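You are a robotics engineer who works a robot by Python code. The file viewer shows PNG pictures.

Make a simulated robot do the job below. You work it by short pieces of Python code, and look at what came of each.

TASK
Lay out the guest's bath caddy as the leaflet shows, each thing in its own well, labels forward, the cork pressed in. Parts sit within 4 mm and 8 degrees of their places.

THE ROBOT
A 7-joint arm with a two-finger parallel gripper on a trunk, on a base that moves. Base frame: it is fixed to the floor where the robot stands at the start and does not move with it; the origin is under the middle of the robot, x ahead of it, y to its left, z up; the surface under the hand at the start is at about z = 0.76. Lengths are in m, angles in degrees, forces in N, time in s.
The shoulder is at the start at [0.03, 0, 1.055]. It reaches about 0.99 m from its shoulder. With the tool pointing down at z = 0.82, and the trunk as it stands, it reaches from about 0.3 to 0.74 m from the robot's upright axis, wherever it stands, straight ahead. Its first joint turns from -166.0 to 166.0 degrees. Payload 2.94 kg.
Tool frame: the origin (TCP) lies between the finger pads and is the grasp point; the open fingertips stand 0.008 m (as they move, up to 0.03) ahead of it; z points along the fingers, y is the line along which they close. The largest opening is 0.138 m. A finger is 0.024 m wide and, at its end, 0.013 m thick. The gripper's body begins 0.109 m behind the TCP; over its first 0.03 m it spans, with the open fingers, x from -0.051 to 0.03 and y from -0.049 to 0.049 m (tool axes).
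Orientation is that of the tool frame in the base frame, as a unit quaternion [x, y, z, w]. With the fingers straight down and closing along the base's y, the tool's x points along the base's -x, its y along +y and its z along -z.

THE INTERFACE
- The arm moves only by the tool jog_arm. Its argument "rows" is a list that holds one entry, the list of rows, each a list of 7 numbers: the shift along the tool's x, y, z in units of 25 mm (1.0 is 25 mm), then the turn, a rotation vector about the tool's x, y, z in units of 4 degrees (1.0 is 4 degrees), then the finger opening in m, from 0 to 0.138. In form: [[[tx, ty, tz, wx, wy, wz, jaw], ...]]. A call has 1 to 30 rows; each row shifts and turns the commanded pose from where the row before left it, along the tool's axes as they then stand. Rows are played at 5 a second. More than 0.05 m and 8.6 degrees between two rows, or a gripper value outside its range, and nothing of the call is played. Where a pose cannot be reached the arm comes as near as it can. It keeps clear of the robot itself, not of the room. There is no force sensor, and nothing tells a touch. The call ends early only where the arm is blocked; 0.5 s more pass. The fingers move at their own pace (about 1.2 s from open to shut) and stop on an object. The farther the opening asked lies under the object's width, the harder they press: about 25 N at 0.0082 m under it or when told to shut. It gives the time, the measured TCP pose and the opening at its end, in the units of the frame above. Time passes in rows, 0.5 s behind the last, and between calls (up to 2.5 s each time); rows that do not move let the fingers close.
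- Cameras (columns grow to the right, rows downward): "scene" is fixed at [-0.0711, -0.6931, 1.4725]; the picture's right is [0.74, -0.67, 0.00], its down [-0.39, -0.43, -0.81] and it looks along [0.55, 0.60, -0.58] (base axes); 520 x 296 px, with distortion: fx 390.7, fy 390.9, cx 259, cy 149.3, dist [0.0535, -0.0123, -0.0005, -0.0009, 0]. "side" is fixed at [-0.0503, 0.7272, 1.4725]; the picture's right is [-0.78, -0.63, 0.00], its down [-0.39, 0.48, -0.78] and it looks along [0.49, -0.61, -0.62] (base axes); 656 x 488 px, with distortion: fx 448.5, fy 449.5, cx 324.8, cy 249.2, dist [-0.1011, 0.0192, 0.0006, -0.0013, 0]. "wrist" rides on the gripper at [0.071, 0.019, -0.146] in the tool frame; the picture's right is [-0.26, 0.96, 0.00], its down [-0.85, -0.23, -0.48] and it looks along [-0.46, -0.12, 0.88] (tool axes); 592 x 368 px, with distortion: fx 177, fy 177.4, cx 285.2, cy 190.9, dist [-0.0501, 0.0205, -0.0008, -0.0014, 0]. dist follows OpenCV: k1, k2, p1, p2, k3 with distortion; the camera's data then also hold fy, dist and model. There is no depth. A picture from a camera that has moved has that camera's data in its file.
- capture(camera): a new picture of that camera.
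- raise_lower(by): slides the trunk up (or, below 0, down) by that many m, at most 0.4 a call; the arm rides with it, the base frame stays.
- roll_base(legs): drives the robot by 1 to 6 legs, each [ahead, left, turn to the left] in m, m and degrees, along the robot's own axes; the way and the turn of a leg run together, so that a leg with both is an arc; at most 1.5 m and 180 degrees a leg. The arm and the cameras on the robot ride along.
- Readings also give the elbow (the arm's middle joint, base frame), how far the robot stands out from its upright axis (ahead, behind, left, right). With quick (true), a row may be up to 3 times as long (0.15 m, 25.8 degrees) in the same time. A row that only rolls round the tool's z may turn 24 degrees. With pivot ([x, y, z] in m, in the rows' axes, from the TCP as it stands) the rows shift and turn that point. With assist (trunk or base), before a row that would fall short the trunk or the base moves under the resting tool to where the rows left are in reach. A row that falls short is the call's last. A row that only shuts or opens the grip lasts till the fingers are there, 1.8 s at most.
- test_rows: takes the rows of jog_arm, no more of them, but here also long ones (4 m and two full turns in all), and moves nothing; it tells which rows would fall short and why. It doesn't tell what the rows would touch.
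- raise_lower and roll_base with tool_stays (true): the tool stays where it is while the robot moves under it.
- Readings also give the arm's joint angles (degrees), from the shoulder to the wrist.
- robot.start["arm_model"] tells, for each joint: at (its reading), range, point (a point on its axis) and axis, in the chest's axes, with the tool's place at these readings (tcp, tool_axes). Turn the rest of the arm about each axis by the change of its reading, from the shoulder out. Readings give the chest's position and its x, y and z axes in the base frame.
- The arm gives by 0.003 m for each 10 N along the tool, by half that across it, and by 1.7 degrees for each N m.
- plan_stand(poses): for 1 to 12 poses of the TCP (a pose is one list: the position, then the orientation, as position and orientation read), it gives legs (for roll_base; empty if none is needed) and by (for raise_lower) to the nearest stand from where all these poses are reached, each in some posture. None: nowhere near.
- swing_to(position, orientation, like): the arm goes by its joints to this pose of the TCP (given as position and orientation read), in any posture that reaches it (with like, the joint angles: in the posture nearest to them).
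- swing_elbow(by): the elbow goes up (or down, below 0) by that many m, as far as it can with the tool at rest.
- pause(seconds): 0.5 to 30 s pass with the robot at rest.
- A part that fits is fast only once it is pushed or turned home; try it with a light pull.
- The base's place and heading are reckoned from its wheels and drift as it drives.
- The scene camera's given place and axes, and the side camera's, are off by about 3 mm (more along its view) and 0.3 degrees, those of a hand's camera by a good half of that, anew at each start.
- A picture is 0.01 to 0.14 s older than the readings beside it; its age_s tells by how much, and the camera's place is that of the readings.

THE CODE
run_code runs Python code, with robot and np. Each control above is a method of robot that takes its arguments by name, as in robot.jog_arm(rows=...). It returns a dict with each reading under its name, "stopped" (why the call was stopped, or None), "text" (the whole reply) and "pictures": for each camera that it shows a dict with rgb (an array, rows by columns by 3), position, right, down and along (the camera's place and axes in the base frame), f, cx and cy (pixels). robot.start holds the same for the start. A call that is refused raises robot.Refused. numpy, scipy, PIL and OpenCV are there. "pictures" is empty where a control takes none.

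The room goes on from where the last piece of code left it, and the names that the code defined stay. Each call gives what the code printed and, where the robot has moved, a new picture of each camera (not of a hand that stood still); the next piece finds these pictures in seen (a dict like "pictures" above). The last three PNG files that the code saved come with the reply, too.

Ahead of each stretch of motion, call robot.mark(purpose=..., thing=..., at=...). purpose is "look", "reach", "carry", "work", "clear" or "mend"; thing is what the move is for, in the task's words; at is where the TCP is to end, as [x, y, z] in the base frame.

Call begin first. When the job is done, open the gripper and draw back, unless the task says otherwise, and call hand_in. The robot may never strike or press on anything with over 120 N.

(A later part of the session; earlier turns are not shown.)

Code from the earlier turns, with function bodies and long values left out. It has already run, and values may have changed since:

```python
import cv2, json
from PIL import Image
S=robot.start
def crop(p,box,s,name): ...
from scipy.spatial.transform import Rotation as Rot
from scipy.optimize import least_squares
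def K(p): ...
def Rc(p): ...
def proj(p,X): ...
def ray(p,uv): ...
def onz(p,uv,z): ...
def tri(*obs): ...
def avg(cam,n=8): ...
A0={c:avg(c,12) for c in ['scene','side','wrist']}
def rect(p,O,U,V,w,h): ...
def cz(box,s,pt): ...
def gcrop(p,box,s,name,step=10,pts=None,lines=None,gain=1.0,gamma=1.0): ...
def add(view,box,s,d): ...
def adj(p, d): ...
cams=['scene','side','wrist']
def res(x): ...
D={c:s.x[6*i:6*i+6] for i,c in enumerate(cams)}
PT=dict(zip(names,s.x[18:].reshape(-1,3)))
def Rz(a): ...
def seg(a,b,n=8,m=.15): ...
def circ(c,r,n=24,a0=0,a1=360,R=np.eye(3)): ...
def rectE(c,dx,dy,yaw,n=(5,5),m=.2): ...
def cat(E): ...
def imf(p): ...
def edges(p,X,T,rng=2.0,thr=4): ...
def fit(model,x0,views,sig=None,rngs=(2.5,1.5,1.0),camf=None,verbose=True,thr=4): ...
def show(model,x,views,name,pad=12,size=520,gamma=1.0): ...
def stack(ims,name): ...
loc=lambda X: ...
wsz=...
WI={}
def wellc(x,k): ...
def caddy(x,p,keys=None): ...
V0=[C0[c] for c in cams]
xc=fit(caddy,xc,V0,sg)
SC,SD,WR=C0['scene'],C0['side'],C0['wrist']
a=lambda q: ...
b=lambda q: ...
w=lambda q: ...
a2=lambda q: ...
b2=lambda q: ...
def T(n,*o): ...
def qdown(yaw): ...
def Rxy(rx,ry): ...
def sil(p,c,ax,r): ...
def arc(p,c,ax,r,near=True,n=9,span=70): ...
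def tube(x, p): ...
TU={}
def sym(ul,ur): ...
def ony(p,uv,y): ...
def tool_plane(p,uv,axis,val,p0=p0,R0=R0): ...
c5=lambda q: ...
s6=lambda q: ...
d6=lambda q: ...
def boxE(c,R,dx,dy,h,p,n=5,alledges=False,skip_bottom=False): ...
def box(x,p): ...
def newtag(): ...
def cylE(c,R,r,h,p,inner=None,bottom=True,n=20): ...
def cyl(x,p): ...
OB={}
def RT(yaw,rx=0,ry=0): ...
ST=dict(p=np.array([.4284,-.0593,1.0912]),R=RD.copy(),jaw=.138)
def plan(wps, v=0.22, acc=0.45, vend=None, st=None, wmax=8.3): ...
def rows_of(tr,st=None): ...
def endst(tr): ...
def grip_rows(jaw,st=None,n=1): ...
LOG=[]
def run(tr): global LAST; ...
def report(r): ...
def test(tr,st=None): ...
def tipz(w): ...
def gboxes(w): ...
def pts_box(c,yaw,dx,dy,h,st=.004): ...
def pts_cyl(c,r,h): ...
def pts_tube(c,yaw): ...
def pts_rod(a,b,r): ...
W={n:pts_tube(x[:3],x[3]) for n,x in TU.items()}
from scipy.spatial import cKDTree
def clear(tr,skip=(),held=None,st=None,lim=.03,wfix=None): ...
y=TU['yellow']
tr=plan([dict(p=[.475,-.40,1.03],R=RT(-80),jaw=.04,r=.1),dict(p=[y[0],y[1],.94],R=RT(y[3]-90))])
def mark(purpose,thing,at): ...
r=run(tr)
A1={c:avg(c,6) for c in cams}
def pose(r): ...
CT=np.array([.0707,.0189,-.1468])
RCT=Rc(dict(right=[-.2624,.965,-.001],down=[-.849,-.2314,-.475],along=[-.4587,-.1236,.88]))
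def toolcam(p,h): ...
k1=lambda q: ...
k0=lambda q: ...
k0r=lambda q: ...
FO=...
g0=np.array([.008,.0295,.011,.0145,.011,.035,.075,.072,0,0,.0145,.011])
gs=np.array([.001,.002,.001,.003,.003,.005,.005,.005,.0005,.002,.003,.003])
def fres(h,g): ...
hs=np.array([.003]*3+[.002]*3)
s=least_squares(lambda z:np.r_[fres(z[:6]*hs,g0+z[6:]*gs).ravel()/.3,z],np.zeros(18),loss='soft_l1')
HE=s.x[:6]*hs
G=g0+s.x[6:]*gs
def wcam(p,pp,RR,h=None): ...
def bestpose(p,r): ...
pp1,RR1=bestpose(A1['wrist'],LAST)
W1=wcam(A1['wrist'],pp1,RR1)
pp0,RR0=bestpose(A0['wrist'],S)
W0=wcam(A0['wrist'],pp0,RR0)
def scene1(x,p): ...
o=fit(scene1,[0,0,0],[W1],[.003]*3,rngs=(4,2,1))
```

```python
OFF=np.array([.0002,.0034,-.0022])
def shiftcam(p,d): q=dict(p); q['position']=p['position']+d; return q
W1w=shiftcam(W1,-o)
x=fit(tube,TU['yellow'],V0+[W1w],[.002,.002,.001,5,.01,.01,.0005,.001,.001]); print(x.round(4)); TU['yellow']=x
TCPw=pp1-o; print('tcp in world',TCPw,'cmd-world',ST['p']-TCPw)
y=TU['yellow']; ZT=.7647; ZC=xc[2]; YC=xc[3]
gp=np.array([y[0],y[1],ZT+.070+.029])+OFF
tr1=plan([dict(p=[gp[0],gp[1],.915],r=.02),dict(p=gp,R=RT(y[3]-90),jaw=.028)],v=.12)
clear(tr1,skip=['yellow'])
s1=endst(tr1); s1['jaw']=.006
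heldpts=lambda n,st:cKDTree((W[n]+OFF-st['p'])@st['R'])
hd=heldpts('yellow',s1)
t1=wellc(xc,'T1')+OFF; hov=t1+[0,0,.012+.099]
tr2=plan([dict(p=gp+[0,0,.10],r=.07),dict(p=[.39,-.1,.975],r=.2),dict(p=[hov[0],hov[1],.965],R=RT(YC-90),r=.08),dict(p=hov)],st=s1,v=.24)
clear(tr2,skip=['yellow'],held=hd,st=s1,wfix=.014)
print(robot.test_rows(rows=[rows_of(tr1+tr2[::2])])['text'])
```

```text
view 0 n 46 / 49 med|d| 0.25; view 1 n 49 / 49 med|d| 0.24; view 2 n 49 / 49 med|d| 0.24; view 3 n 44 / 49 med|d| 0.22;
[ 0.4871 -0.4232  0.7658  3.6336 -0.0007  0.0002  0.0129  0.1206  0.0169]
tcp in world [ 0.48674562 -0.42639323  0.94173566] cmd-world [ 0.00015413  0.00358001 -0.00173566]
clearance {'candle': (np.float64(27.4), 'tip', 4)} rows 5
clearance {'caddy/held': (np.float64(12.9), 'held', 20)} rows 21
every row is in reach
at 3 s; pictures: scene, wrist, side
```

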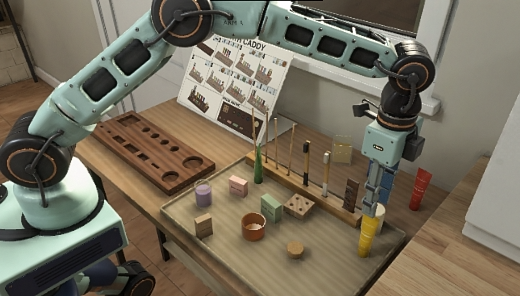

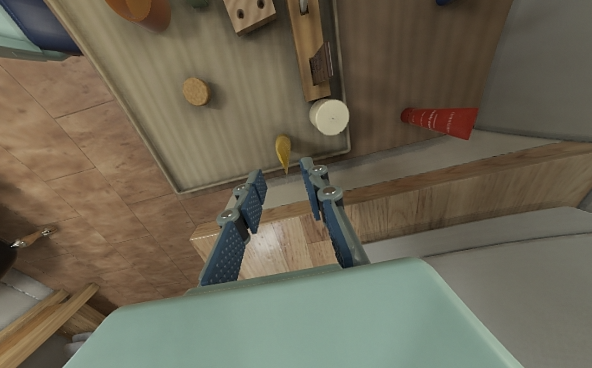

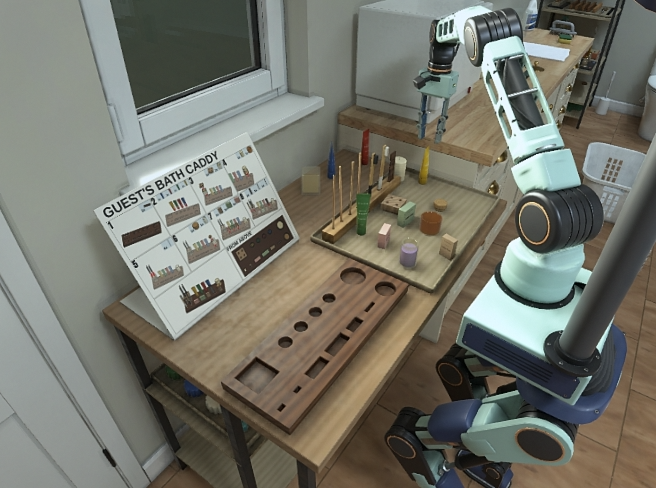

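```python
mark('reach','yellow tube',gp)
r=run(tr1+grip_rows(.006,endst(tr1)))
A2={c:avg(c,4) for c in cams}
stack([gcrop(A2['wrist'],(220,110,360,250),6,None),gcrop(A2['scene'],(330,170,410,270),8,None)],'a.png')
```

```text
t 5.4 pos [ 0.4858 -0.4188  0.8607] err mm [-1.5  1.  -0.8] rot err [ 0.17 -0.16 -0.15] open 0.0189 q [31.6, 50.6, -20.1, 68.7, 17.4, 63.7, 33.8]
at 5 s; pictures: scene, wrist, side, a.png
```

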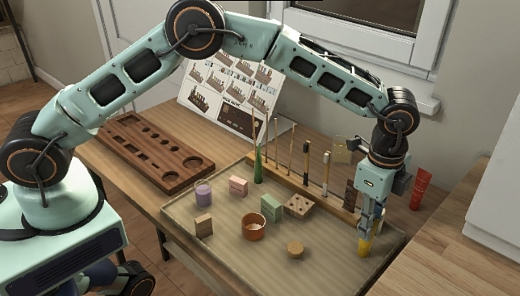

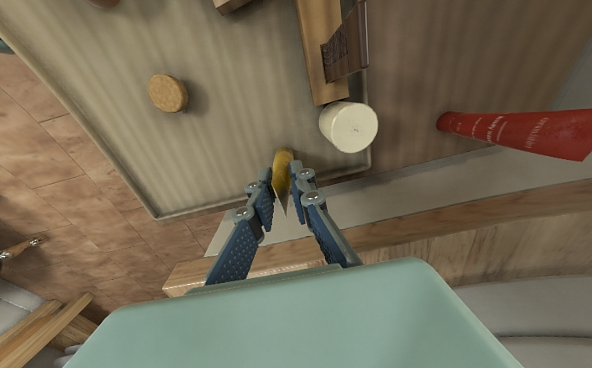

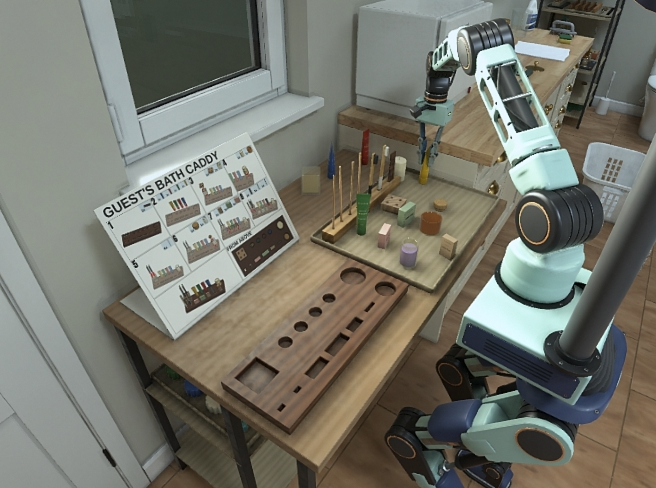

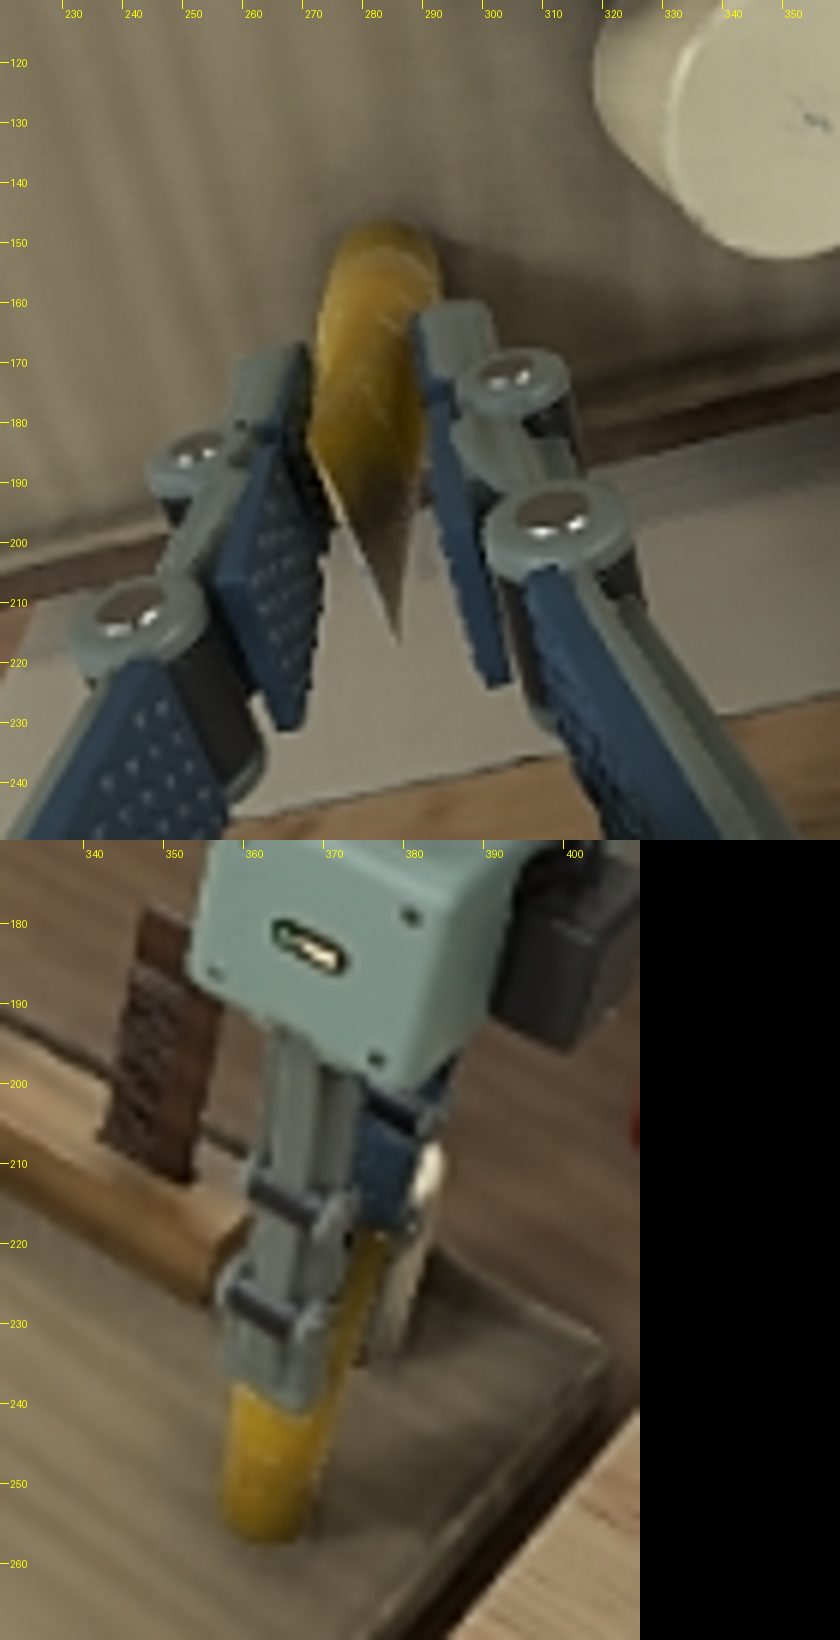

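```python
mark('carry','yellow tube',t1+[0,0,.085])
r=run(tr2)
def look(n=4):
    global A,Wc,TP,TR
    A={c:avg(c,n) for c in cams}; A['scene']=adj(A['scene'],D['scene']); A['side']=adj(A['side'],D['side'])
    TP,TR=bestpose(A['wrist'],LAST); TP=TP-OFF; Wc=wcam(A['wrist'],TP,TR)
look()
stack([gcrop(A['wrist'],(180,40,400,250),6,None)],'a.png'); gcrop(A['side'],(230,230,340,370),8,'b.png')
```

```text
t 10.0 pos [0.3712 0.334  0.8918] err mm [-1.4  0.2 -1.8] rot err [-0.01  0.32 -0.01] open 0.0189 q [-39.2, 26.1, 6.2, 104.1, -3.3, 50.0, 133.1]
at 10 s; pictures: scene, wrist, side, a.png, b.png
```

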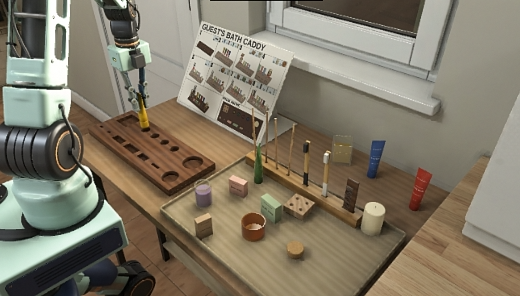

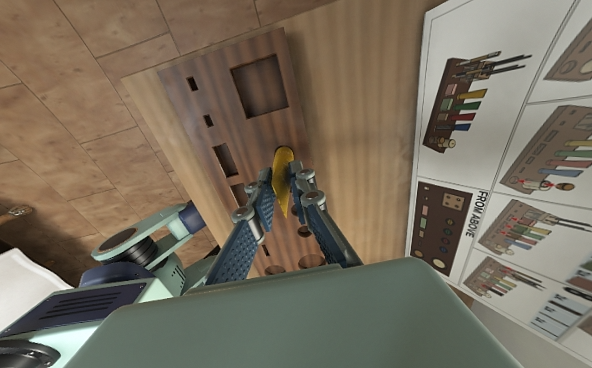

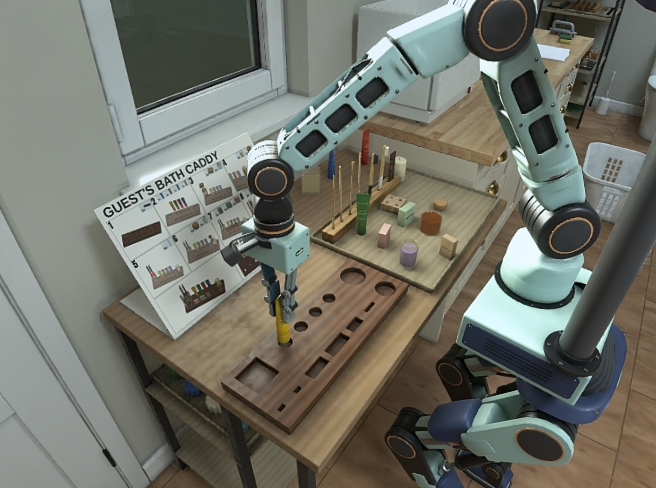

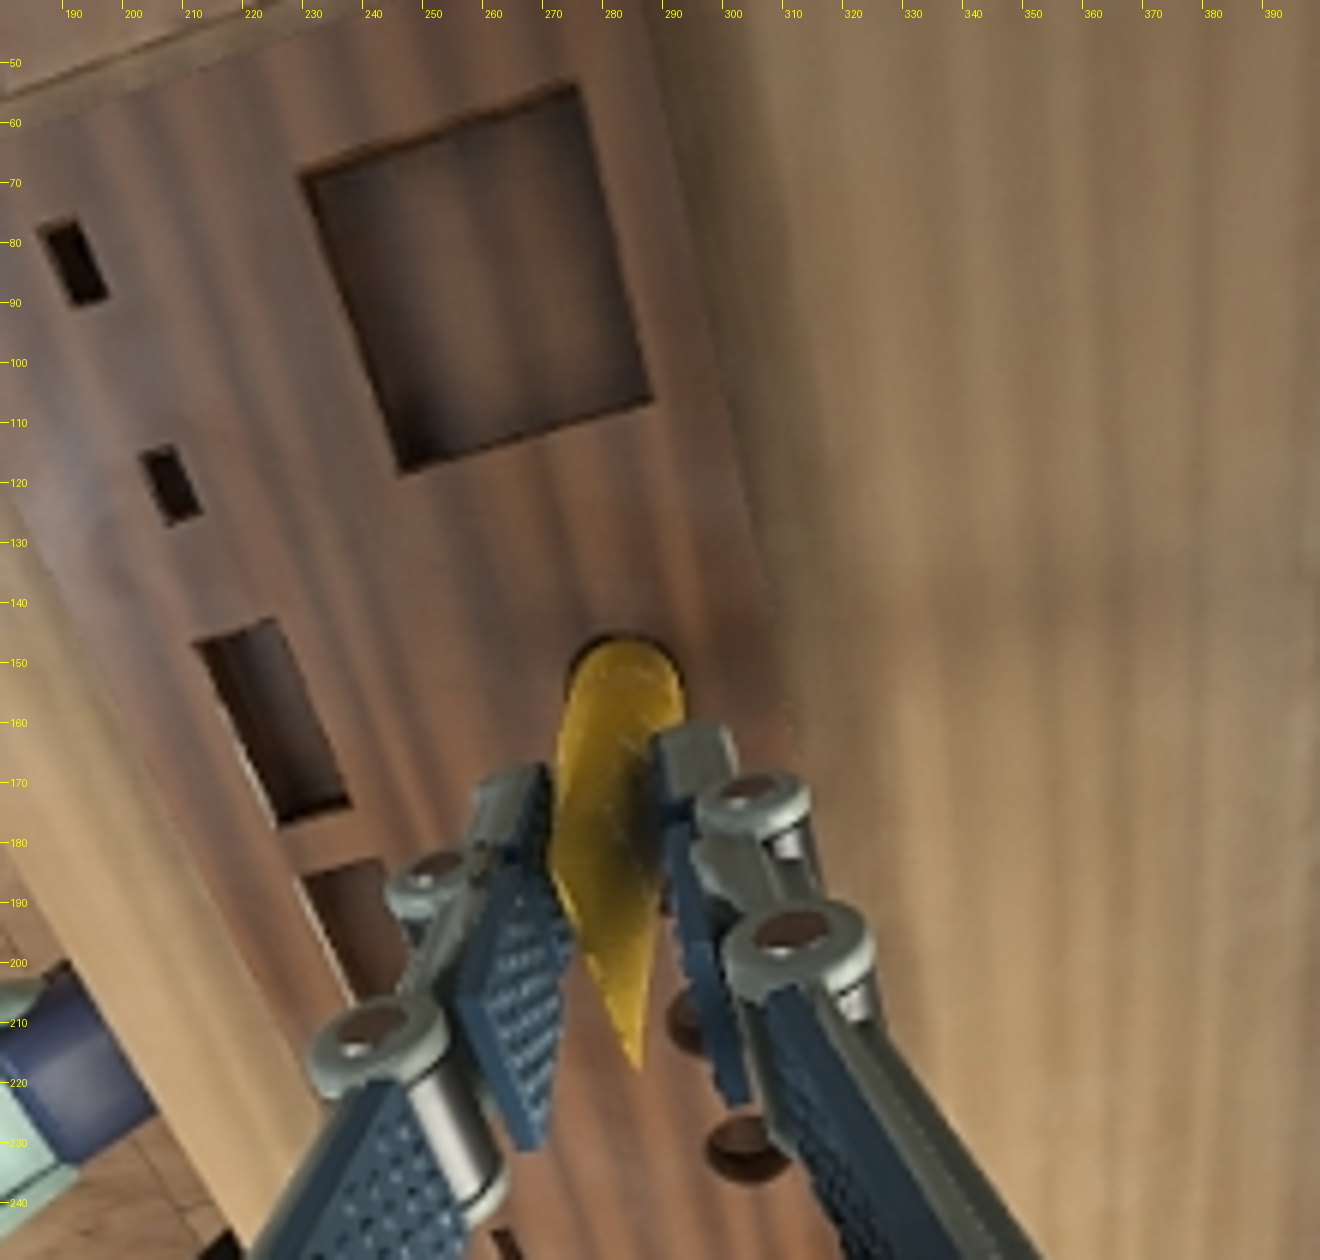

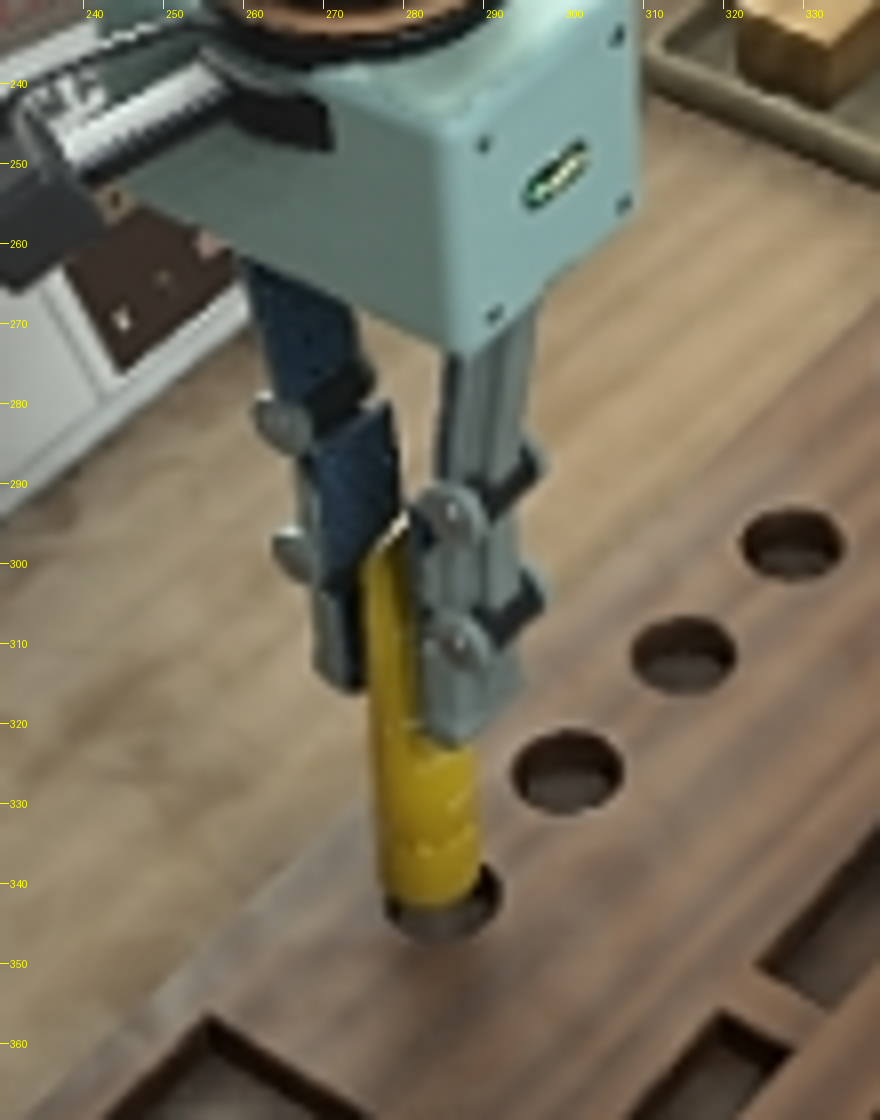

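```python
def hullmask(p,groups,dil=2):
    m=np.zeros(p['rgb'].shape[:2],np.uint8)
    for X in groups:
        c=(X-p['position'])@Rc(p).T; X=X[(c[:,2]>.01)&(np.hypot(c[:,0],c[:,1])<2.3*c[:,2])]
        if len(X)<3: continue
        cv2.fillConvexPoly(m,cv2.convexHull(np.round(proj(p,X)).astype(np.int32)),1)
    return cv2.dilate(m,np.ones((2*dil+1,2*dil+1),np.uint8))>0 if dil else m>0
SG=np.array([[a_,b_,c_] for a_ in(-1,1) for b_ in(-1,1) for c_ in(-1,1)])
def gripgroups(p,R,w,cam=True):
    return [p+(np.array(c)+SG*np.array(h))@R.T for n,c,h in gboxes(w) if cam or n not in('cam','wrist','body')]
BODY=np.zeros((368,592),np.uint8); cv2.fillPoly(BODY,[np.array([(50,367),(100,305),(185,282),(420,252),(440,262),(535,367)],np.int32)],1); BODY=BODY>0
def masked(p,extra=(),dil=2,wrist=False,fingers=True):
    q=dict(p); g=list(extra)+(gripgroups(TP,TR,LAST['opening'],cam=not wrist) if fingers else [])
    q['mask']=hullmask(p,g,dil)|(BODY if wrist else False); return q
def register(model,extra=(),name=None,sp=.0012,sr=.15,rngs=(3,1.5,1)):
    global TP,TR,Wc
    base=masked(Wc,extra,wrist=True); p0_,R0_=TP.copy(),TR.copy()
    def cf(x,i):
        q=wcam(base,p0_+x[:3],Rot.from_rotvec(np.radians(x[3:6])).as_matrix()@R0_); q['mask']=base['mask']; return q
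    x=fit(lambda x,p:model(p),np.zeros(6),[base],[sp]*3+[sr]*3,camf=cf,rngs=rngs)
    TP=p0_+x[:3]; TR=Rot.from_rotvec(np.radians(x[3:6])).as_matrix()@R0_; Wc=wcam(A['wrist'],TP,TR)
    print(' register shift mm',(x[:3]*1e3).round(1),'deg',x[3:].round(2),'| cmd - world',((ST['p']-TP)*1e3).round(1),'rot',np.degrees(Rot.from_matrix(ST['R']@TR.T).as_rotvec()).round(2))
    if name: overlay(Wc,[cat(model(Wc))[0]],name,mask=base['mask'])
def overlay(p,Xs,name,box=(90,0,480,280),s=3.5,mask=None,gamma=1.):
    uv=np.concatenate([proj(p,X) for X in Xs]); 
    if mask is not None:
        H,W_=mask.shape; uv=uv[~mask[np.clip(uv[:,1].round().astype(int),0,H-1),np.clip(uv[:,0].round().astype(int),0,W_-1)]]
    return gcrop(p,box,s,name,pts=uv,step=20,gamma=gamma)
def heldW(hd): return TP+hd.data@TR.T
register(lambda p:caddy(xc,p),[heldW(hd)],'a.png')
def tube(x,p):
    R=Rxy(x[4],x[5])@Rz(x[3]); c=np.array(x[:3]); r,Ht,wd=x[6:9]; rb,ex=x[9:11]; ax=R[:,2]; E=[arc(p,c,ax,r)]
    s1,s2,v,n=sil(p,c+ax*.016,ax,r); b1,b2_,_,_=sil(p,c,ax,r)
    E+=[seg(b1,s1,3,.25),seg(b2_,s2,3,.25)]
    e=R[:,1]*(1 if R[:,1]@n>0 else -1); t=c+ax*Ht
    E.append(seg(t-e*wd,t+e*wd,6,.2))
    s=np.linspace(.08,.92,14)[:,None]; A_=rb+(wd-rb)*s; B=rb*(1-s**ex)+.0008*s
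    for sg_ in(1,-1):
        m=n*sg_; ma,mb=m@R[:,1],m@R[:,0]; h=np.sqrt((A_*ma)**2+(B*mb)**2)
        X=c+ax*(.018+(Ht-.018)*s)+(A_*A_*ma*R[:,1]+B*B*mb*R[:,0])/h
        Tn=np.gradient(X,axis=0); E.append((X,Tn/np.linalg.norm(Tn,axis=1)[:,None]))
    return E
for n in TU:
    TU[n]=fit(tube,np.r_[TU[n][:6],.012,.12,.0178,.0125,1.6],V0,[.002,.002,.001,5,.01,.01,.0005,.002,.001,.001,.5]); print(n,TU[n].round(4))
TS=np.mean([TU[n][6:] for n in TU],0); print(TS)
def views(extra=(),dil=1): return [masked(A['scene'],extra,dil),masked(A['side'],extra,dil),masked(Wc,extra,0,wrist=True)]
c0=TP+TR@[0,0,.099]
vs=views(); x=fit(tube,np.r_[c0,YC,0,0,TS],vs,[.002,.002,.002,3,2,2,.0002,.0005,.0005,.0002,.05]); print(x.round(4),fit.sd[:6].round(4)); print('foot - well mm',((x[:3]-wellc(xc,'T1'))*1e3).round(1))
show(tube,x,vs,'b.png')
# depths: far bottom edges of the wells seen in the fixed views
def depthm(k):
    def m(x,p):
        c=wellc(xc,k)-[0,0,x[0]]; i=WI[k]
        if len(wsz[k])==1: return [arc(p,c,np.array([0,0,1.]),xc[i+2]-.0002,near=False,span=35)]
        E=rectE(c,xc[i+2],xc[i+3],xc[3],n=(5,5),m=.35); return [E[0] if p['position'][1]>0 else E[2]]
    return m
for k in ['T1','T2','T3','T4','CW','SW','Q','PW','GW','TW']: print(k,[fit(depthm(k),[d0],[SD],[.005],verbose=False,rngs=(1.5,1),thr=2).round(4) for d0 in (.010,.014,.018)])
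Image.fromarray(rect(Wc,PT['L0'],PT['L1']-PT['L0'],PT['L3']-PT['L0'],1600,1150)).save('c.png')
```

```text
view 0 n 97 / 274 med|d| 0.18;
 register shift mm [ 0.2  1.8 -0.6] deg [ 0.09  0.07 -0.02] | cmd - world [0.9 1.2 0.4] rot [-0.11 -0.34  0.06]
 view 0 n 49 / 49 med|d| 0.07; view 1 n 47 / 49 med|d| 0.13; view 2 n 49 / 49 med|d| 0.11;
blue [ 0.7374 -0.2756  0.7587 47.1889  0.0001  0.0001  0.012   0.1207  0.0179  0.0115  1.4761]
 view 0 n 48 / 49 med|d| 0.13; view 1 n 47 / 49 med|d| 0.23; view 2 n 45 / 49 med|d| 0.20;
red [ 0.7097 -0.4212  0.7587  1.033   0.0002  0.0007  0.012   0.1212  0.0175  0.0113  1.9026]
 view 0 n 49 / 49 med|d| 0.21; view 1 n 49 / 49 med|d| 0.22; view 2 n 49 / 49 med|d| 0.18;
yellow [ 0.4869 -0.4228  0.7648  7.6649 -0.0014  0.      0.0119  0.1211  0.0176  0.0124  1.8704]
 view 0 n 49 / 49 med|d| 0.19; view 1 n 48 / 49 med|d| 0.20; view 2 n 49 / 49 med|d| 0.13;
green [  0.4818  -0.082    0.7652 -56.3607  -0.0004  -0.       0.0119   0.1189   0.0177   0.0119   1.4195]
[0.01197305 0.12051434 0.01766481 0.01177239 1.66716069]
 view 0 n 23 / 49 med|d| 0.20; view 1 n 24 / 49 med|d| 0.13; view 2 n 31 / 49 med|d| 0.11;
[ 0.373   0.3335  0.7987  9.6709 -0.1564 -1.691   0.0123  0.1208  0.0181  0.0121  1.6974] [0.0001 0.0002 0.0004 0.912  0.3127 0.1314]
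foot - well mm [ 0.6  3.1 13.9]
T1 [array([0.0153]), array([0.0153]), array([0.0153])]
T2 [array([0.0155]), array([0.0155]), array([0.0155])]
T3 [array([0.014]), array([0.0141]), array([0.0141])]
T4 [array([0.0143]), array([0.0143]), array([0.0144])]
CW [array([0.0147]), array([0.0147]), array([0.0147])]
SW [array([0.0141]), array([0.0141]), array([0.0142])]
Q [array([0.0148]), array([0.0149]), array([0.0149])]
PW [array([0.0145]), array([0.0145]), array([0.0146])]
GW [array([0.0141]), array([0.0142]), array([0.0142])]
TW [array([0.014]), array([0.0141]), array([0.0141])]
at 10 s; pictures: a.png, b.png, c.png
```

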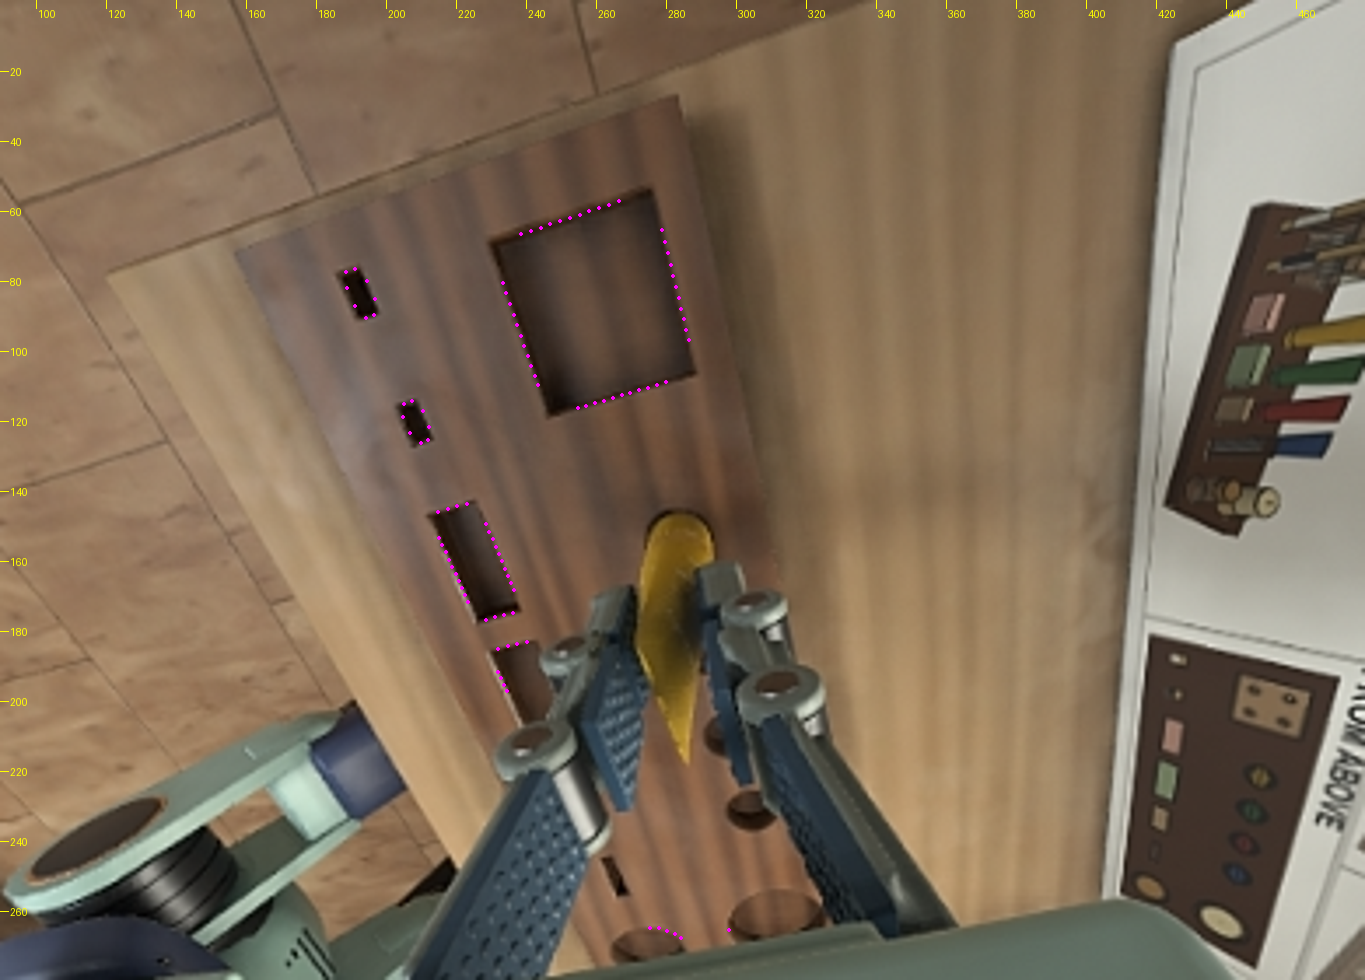

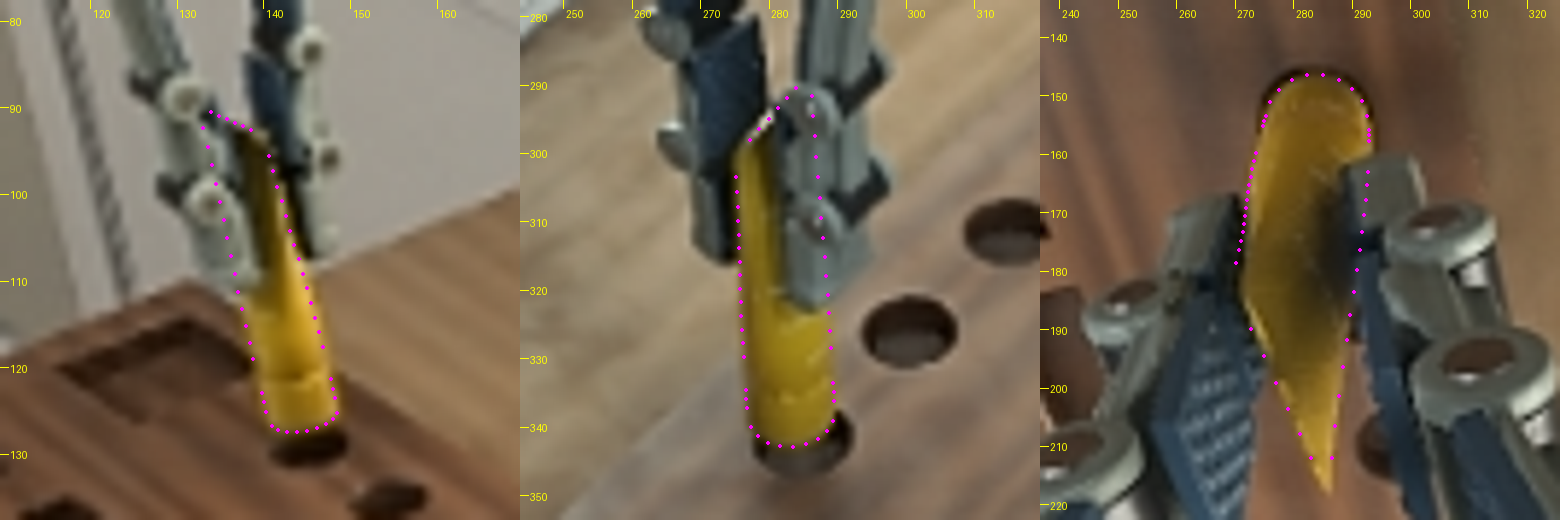

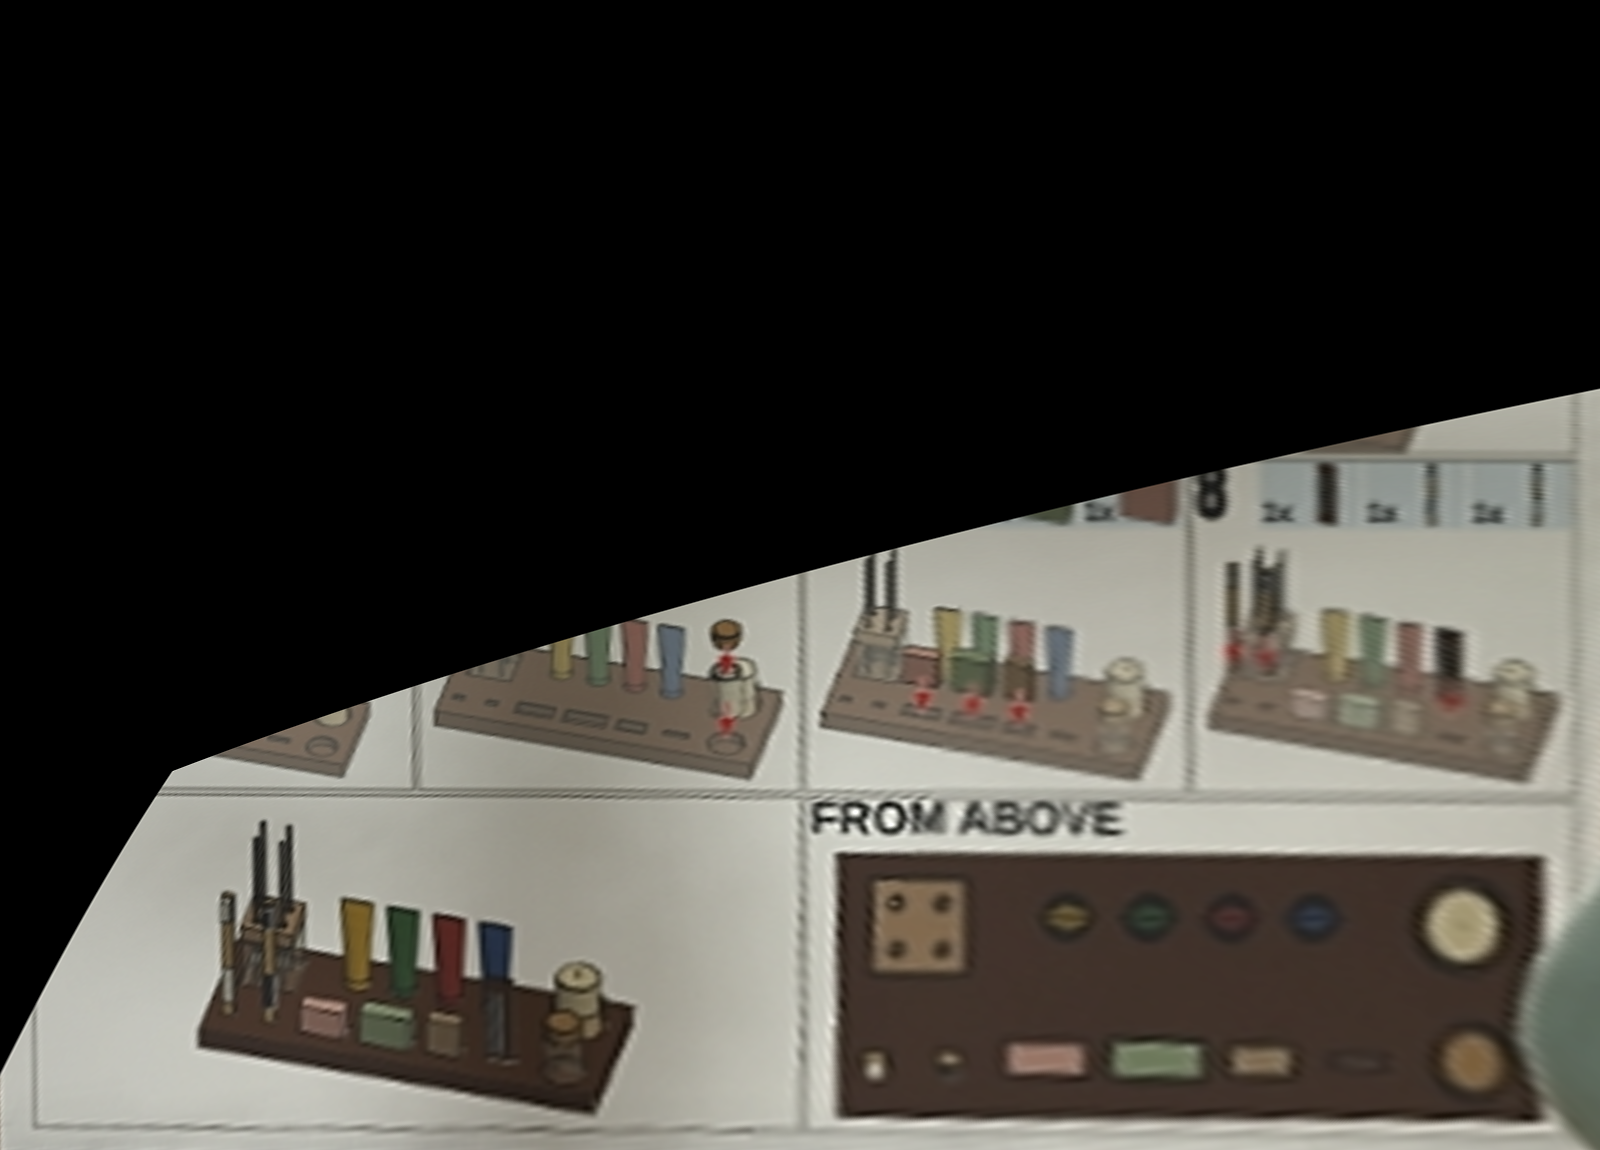

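```python
stack([gcrop(A['wrist'],(255,140,310,225),12,None,step=5)],'a.png'); gcrop(A2['wrist'],(255,140,310,225),12,'b.png',step=5); gcrop(A1['wrist'],(265,125,300,180),18,'c.png',step=5)
```

```text
at 10 s; pictures: a.png, b.png, c.png
```

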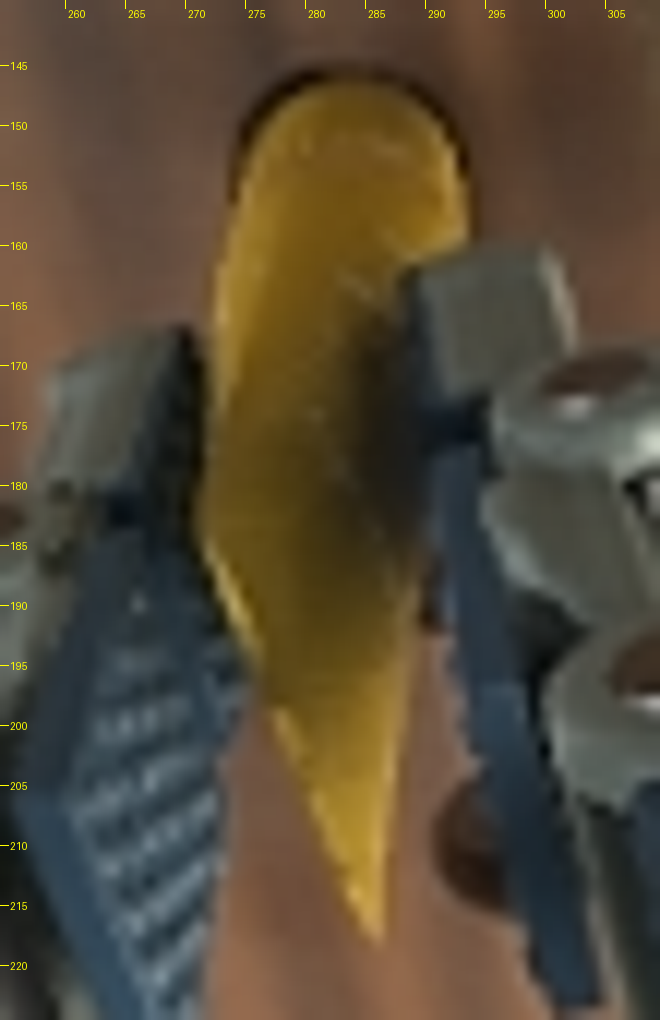

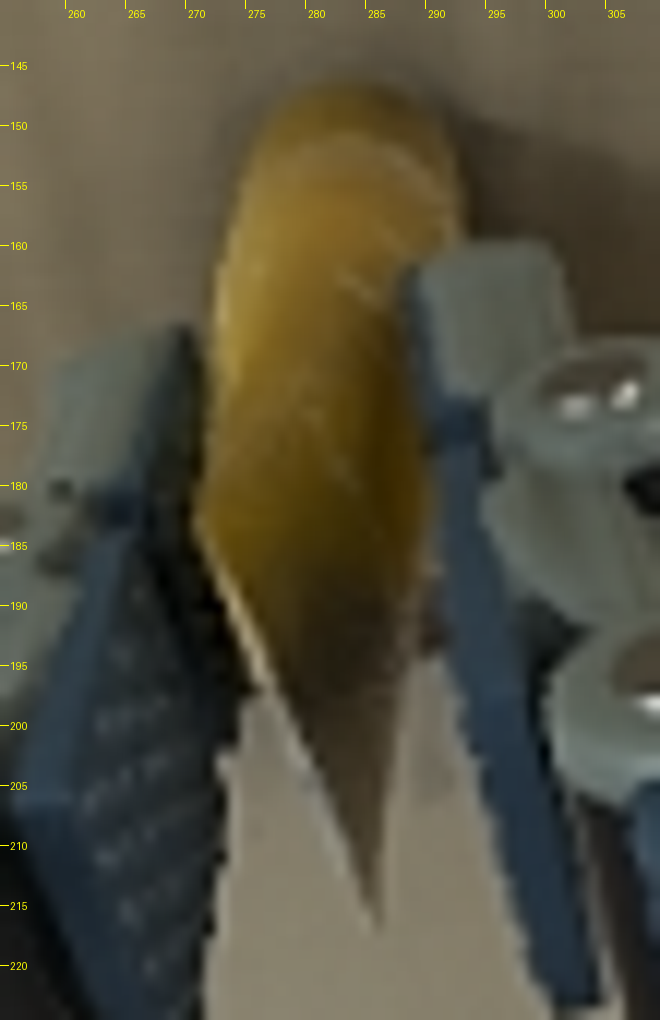

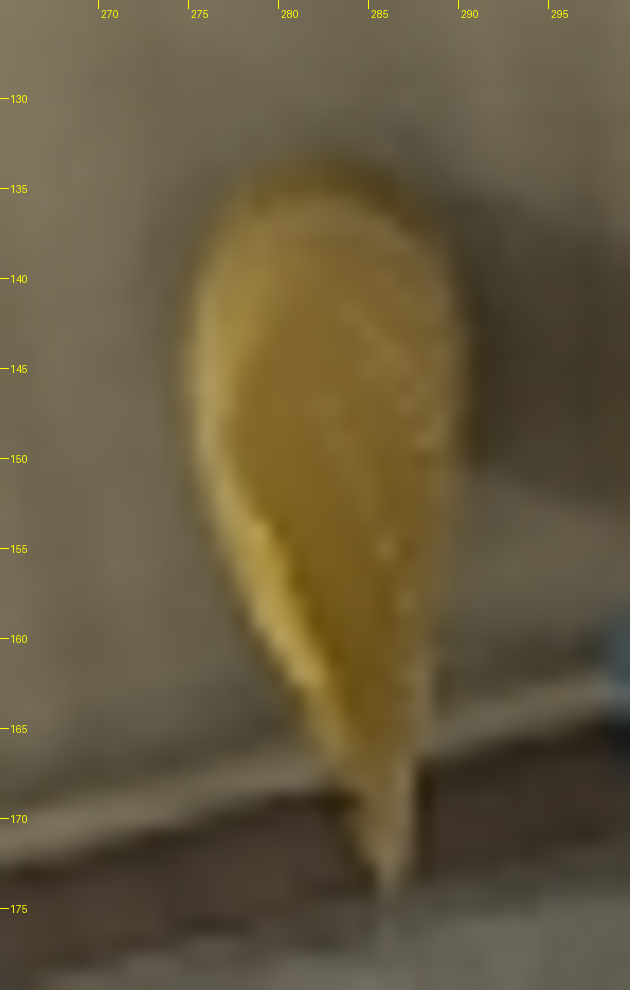

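```python
tc=toolcam(A['wrist'],HE)
def tz(uv,z): d=ray(tc,uv); return tc['position']+d*(z-tc['position'][2])/d[2]
for z in (-.0215,):
    e1,e2=tz((271.4,183.3),z),tz((286.0,218.0),z); print(e1.round(4),e2.round(4),np.linalg.norm(e1-e2),np.degrees(np.arctan2(*(e1-e2)[[1,0]])))
e=onz(W1w,[(277.5,151),(286.1,174.2)],.8855); print(e.round(4),np.degrees(np.arctan2(*(e[0]-e[1])[[1,0]]))-90)
print('foot in tool',(TR.T@(x[:3]-TP)).round(4),'top',(TR.T@(x[:3]+Rxy(x[4],x[5])@[0,0,.1205]-TP)).round(4))
for sub in ([0,1],[1,2],[0,2]):
    x2=fit(tube,x,[vs[i] for i in sub],[.002,.002,.002,3,2,2,.0002,.0005,.0005,.0002,.05],verbose=False); print(sub,((x2[:3]-wellc(xc,'T1'))*1e3).round(1),x2[3:6].round(1))
```

```text
[ 0.0157 -0.0038 -0.0215] [-0.0194 -0.0014 -0.0215] 0.035197511352842346 -3.9182770734807932
[[ 0.4847 -0.4079  0.8855]
 [ 0.489  -0.4382  0.8855]] 8.042631072247303
foot in tool [0.0006 0.0019 0.0945] top [ 0.0014 -0.0023 -0.026 ]
[0, 1] [ 0.8  2.9 13.8] [10.1  0.  -1.2]
[1, 2] [ 0.6  3.1 14.7] [ 9.9 -0.4 -1.6]
[0, 2] [ 0.5  2.8 13.7] [ 9.9 -0.1 -1.7]
at 10 s; pictures: none, as the robot has not moved
```

```python
def knuck(p,R,w):
    t=tipz(w)-.0009
    return np.array([p+R@np.array([sx*.013,sy*(w/2+.0145),t-dz]) for sx in(1,-1) for sy in(1,-1) for dz in(.0352,.0759)]+[p+R@np.array([sx*.0113,sy*w/2,t]) for sx in(1,-1) for sy in(1,-1)])
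Kn=knuck(TP,TR,.0189)
stack([gcrop(A['side'],(255,270,305,330),14,None,pts=proj(A['side'],Kn),step=5)],'a.png'); gcrop(A['scene'],(115,70,160,120),16,'b.png',pts=proj(A['scene'],Kn),step=5)
p2,R2=bestpose(A2['wrist'],dict(position=LOG[1][2],orientation=Rot.from_matrix(LOG[1][3]).as_quat())); Kn2=knuck(p2-OFF,R2,.0189)
stack([gcrop(A2['scene'],(345,200,395,250),12,None,pts=proj(SC,Kn2),step=5),gcrop(A2['side'],(405,125,455,175),12,None,pts=proj(SD,Kn2),step=5)],'c.png')
```

```text
at 10 s; pictures: a.png, b.png, c.png
```

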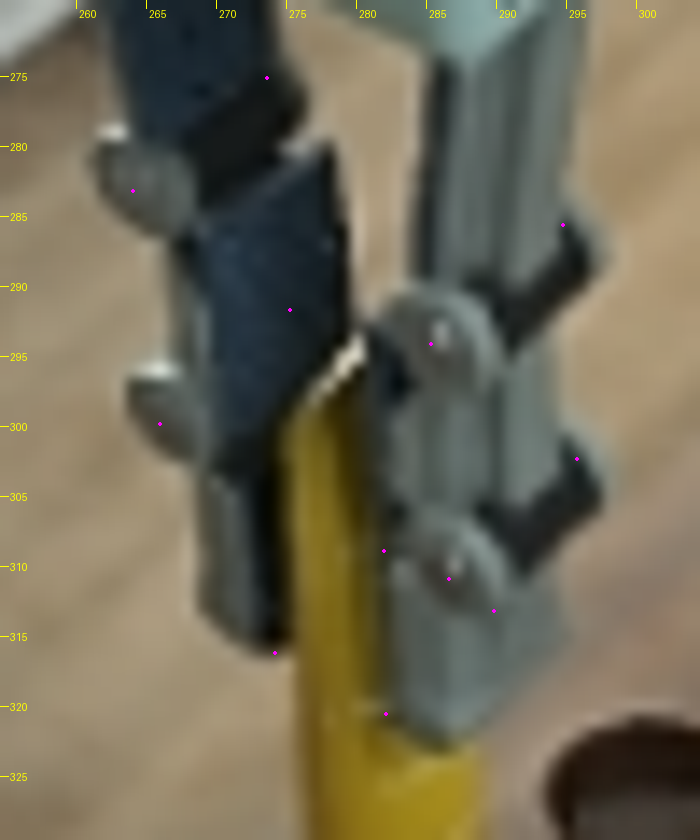

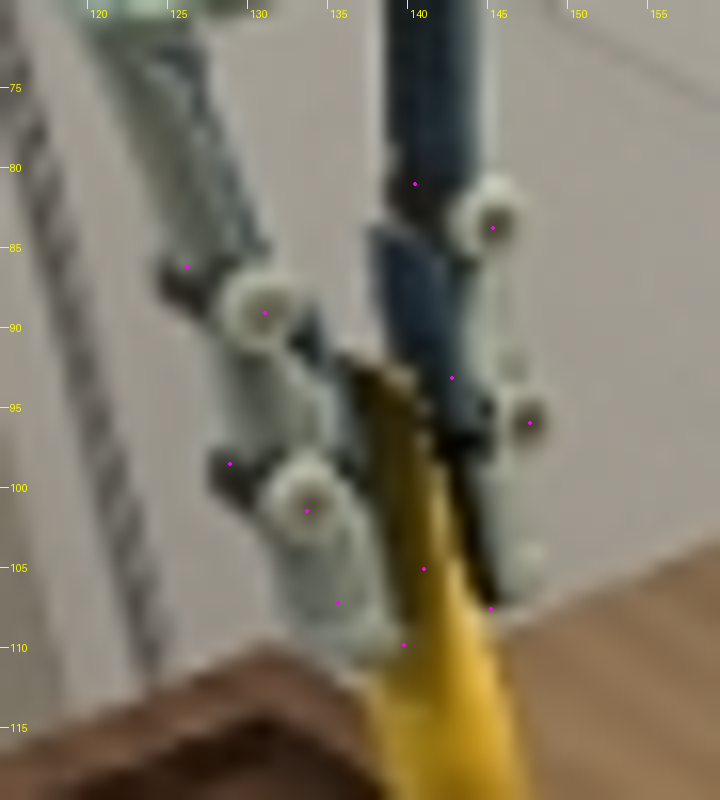

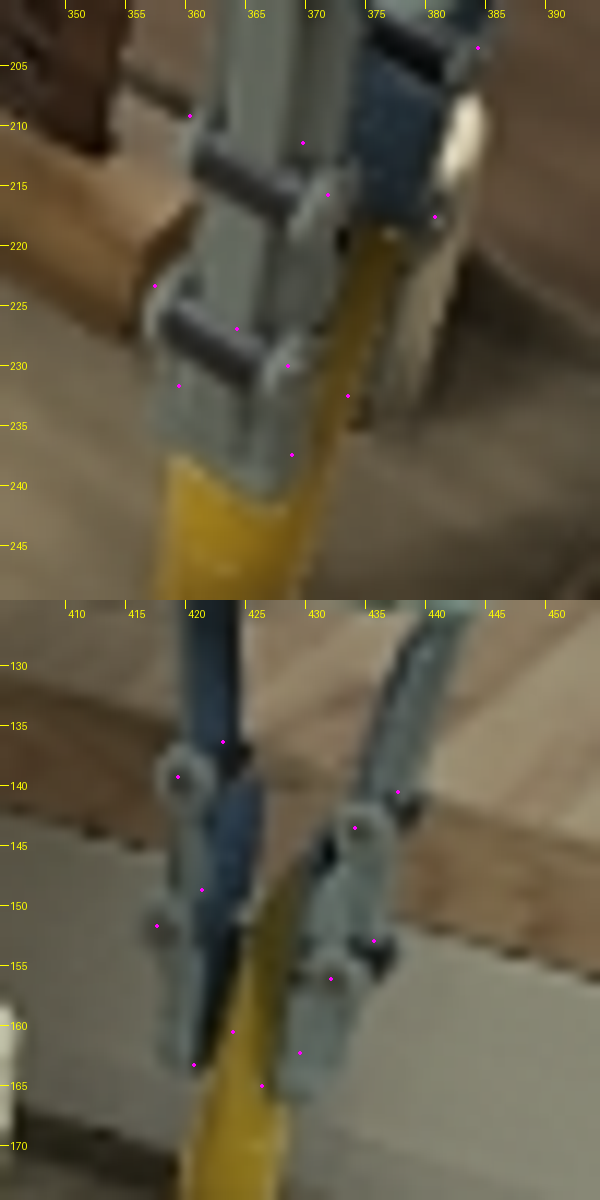

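```python
def moved(foot,target,dR=np.eye(3)):
    # commanded pose that takes the held thing's point foot (world) to target, turned by dR about it
    return ST['p']+(target+dR@(TP-foot))-TP, dR@ST['R']
def insert(foot,target,dR,zrim,v=.06):
    p1,R1=moved(foot,np.r_[target[:2],min(foot[2],zrim+.004)],dR); p2,_=moved(foot,target,dR)
    return plan([dict(p=p1,R=R1,r=.003,v=.03),dict(p=p2,v=v)],v=v,acc=.2)
foot=np.array([x[0],x[1]-.0001,.7975]); tg=wellc(xc,'T1')-[0,0,.0148]
tr=insert(foot,tg,Rz(-4.5)@Rxy(0,1.2),ZC); print(len(tr)); mark('carry','yellow tube',tr[-1][0])
r=run(tr); look(3)
stack([gcrop(A['wrist'],(240,120,330,230),7,None),gcrop(A['side'],(255,285,315,360),9,None)],'a.png')
```

```text
4
t 11.2 pos [0.3732 0.3308 0.8669] err mm [-0.8  0.1  0.7] rot err [-0.01  0.18  0.03] open 0.0189 q [-39.1, 28.8, 5.2, 104.6, -2.0, 47.6, 135.7]
at 11 s; pictures: scene, wrist, side, a.png
```

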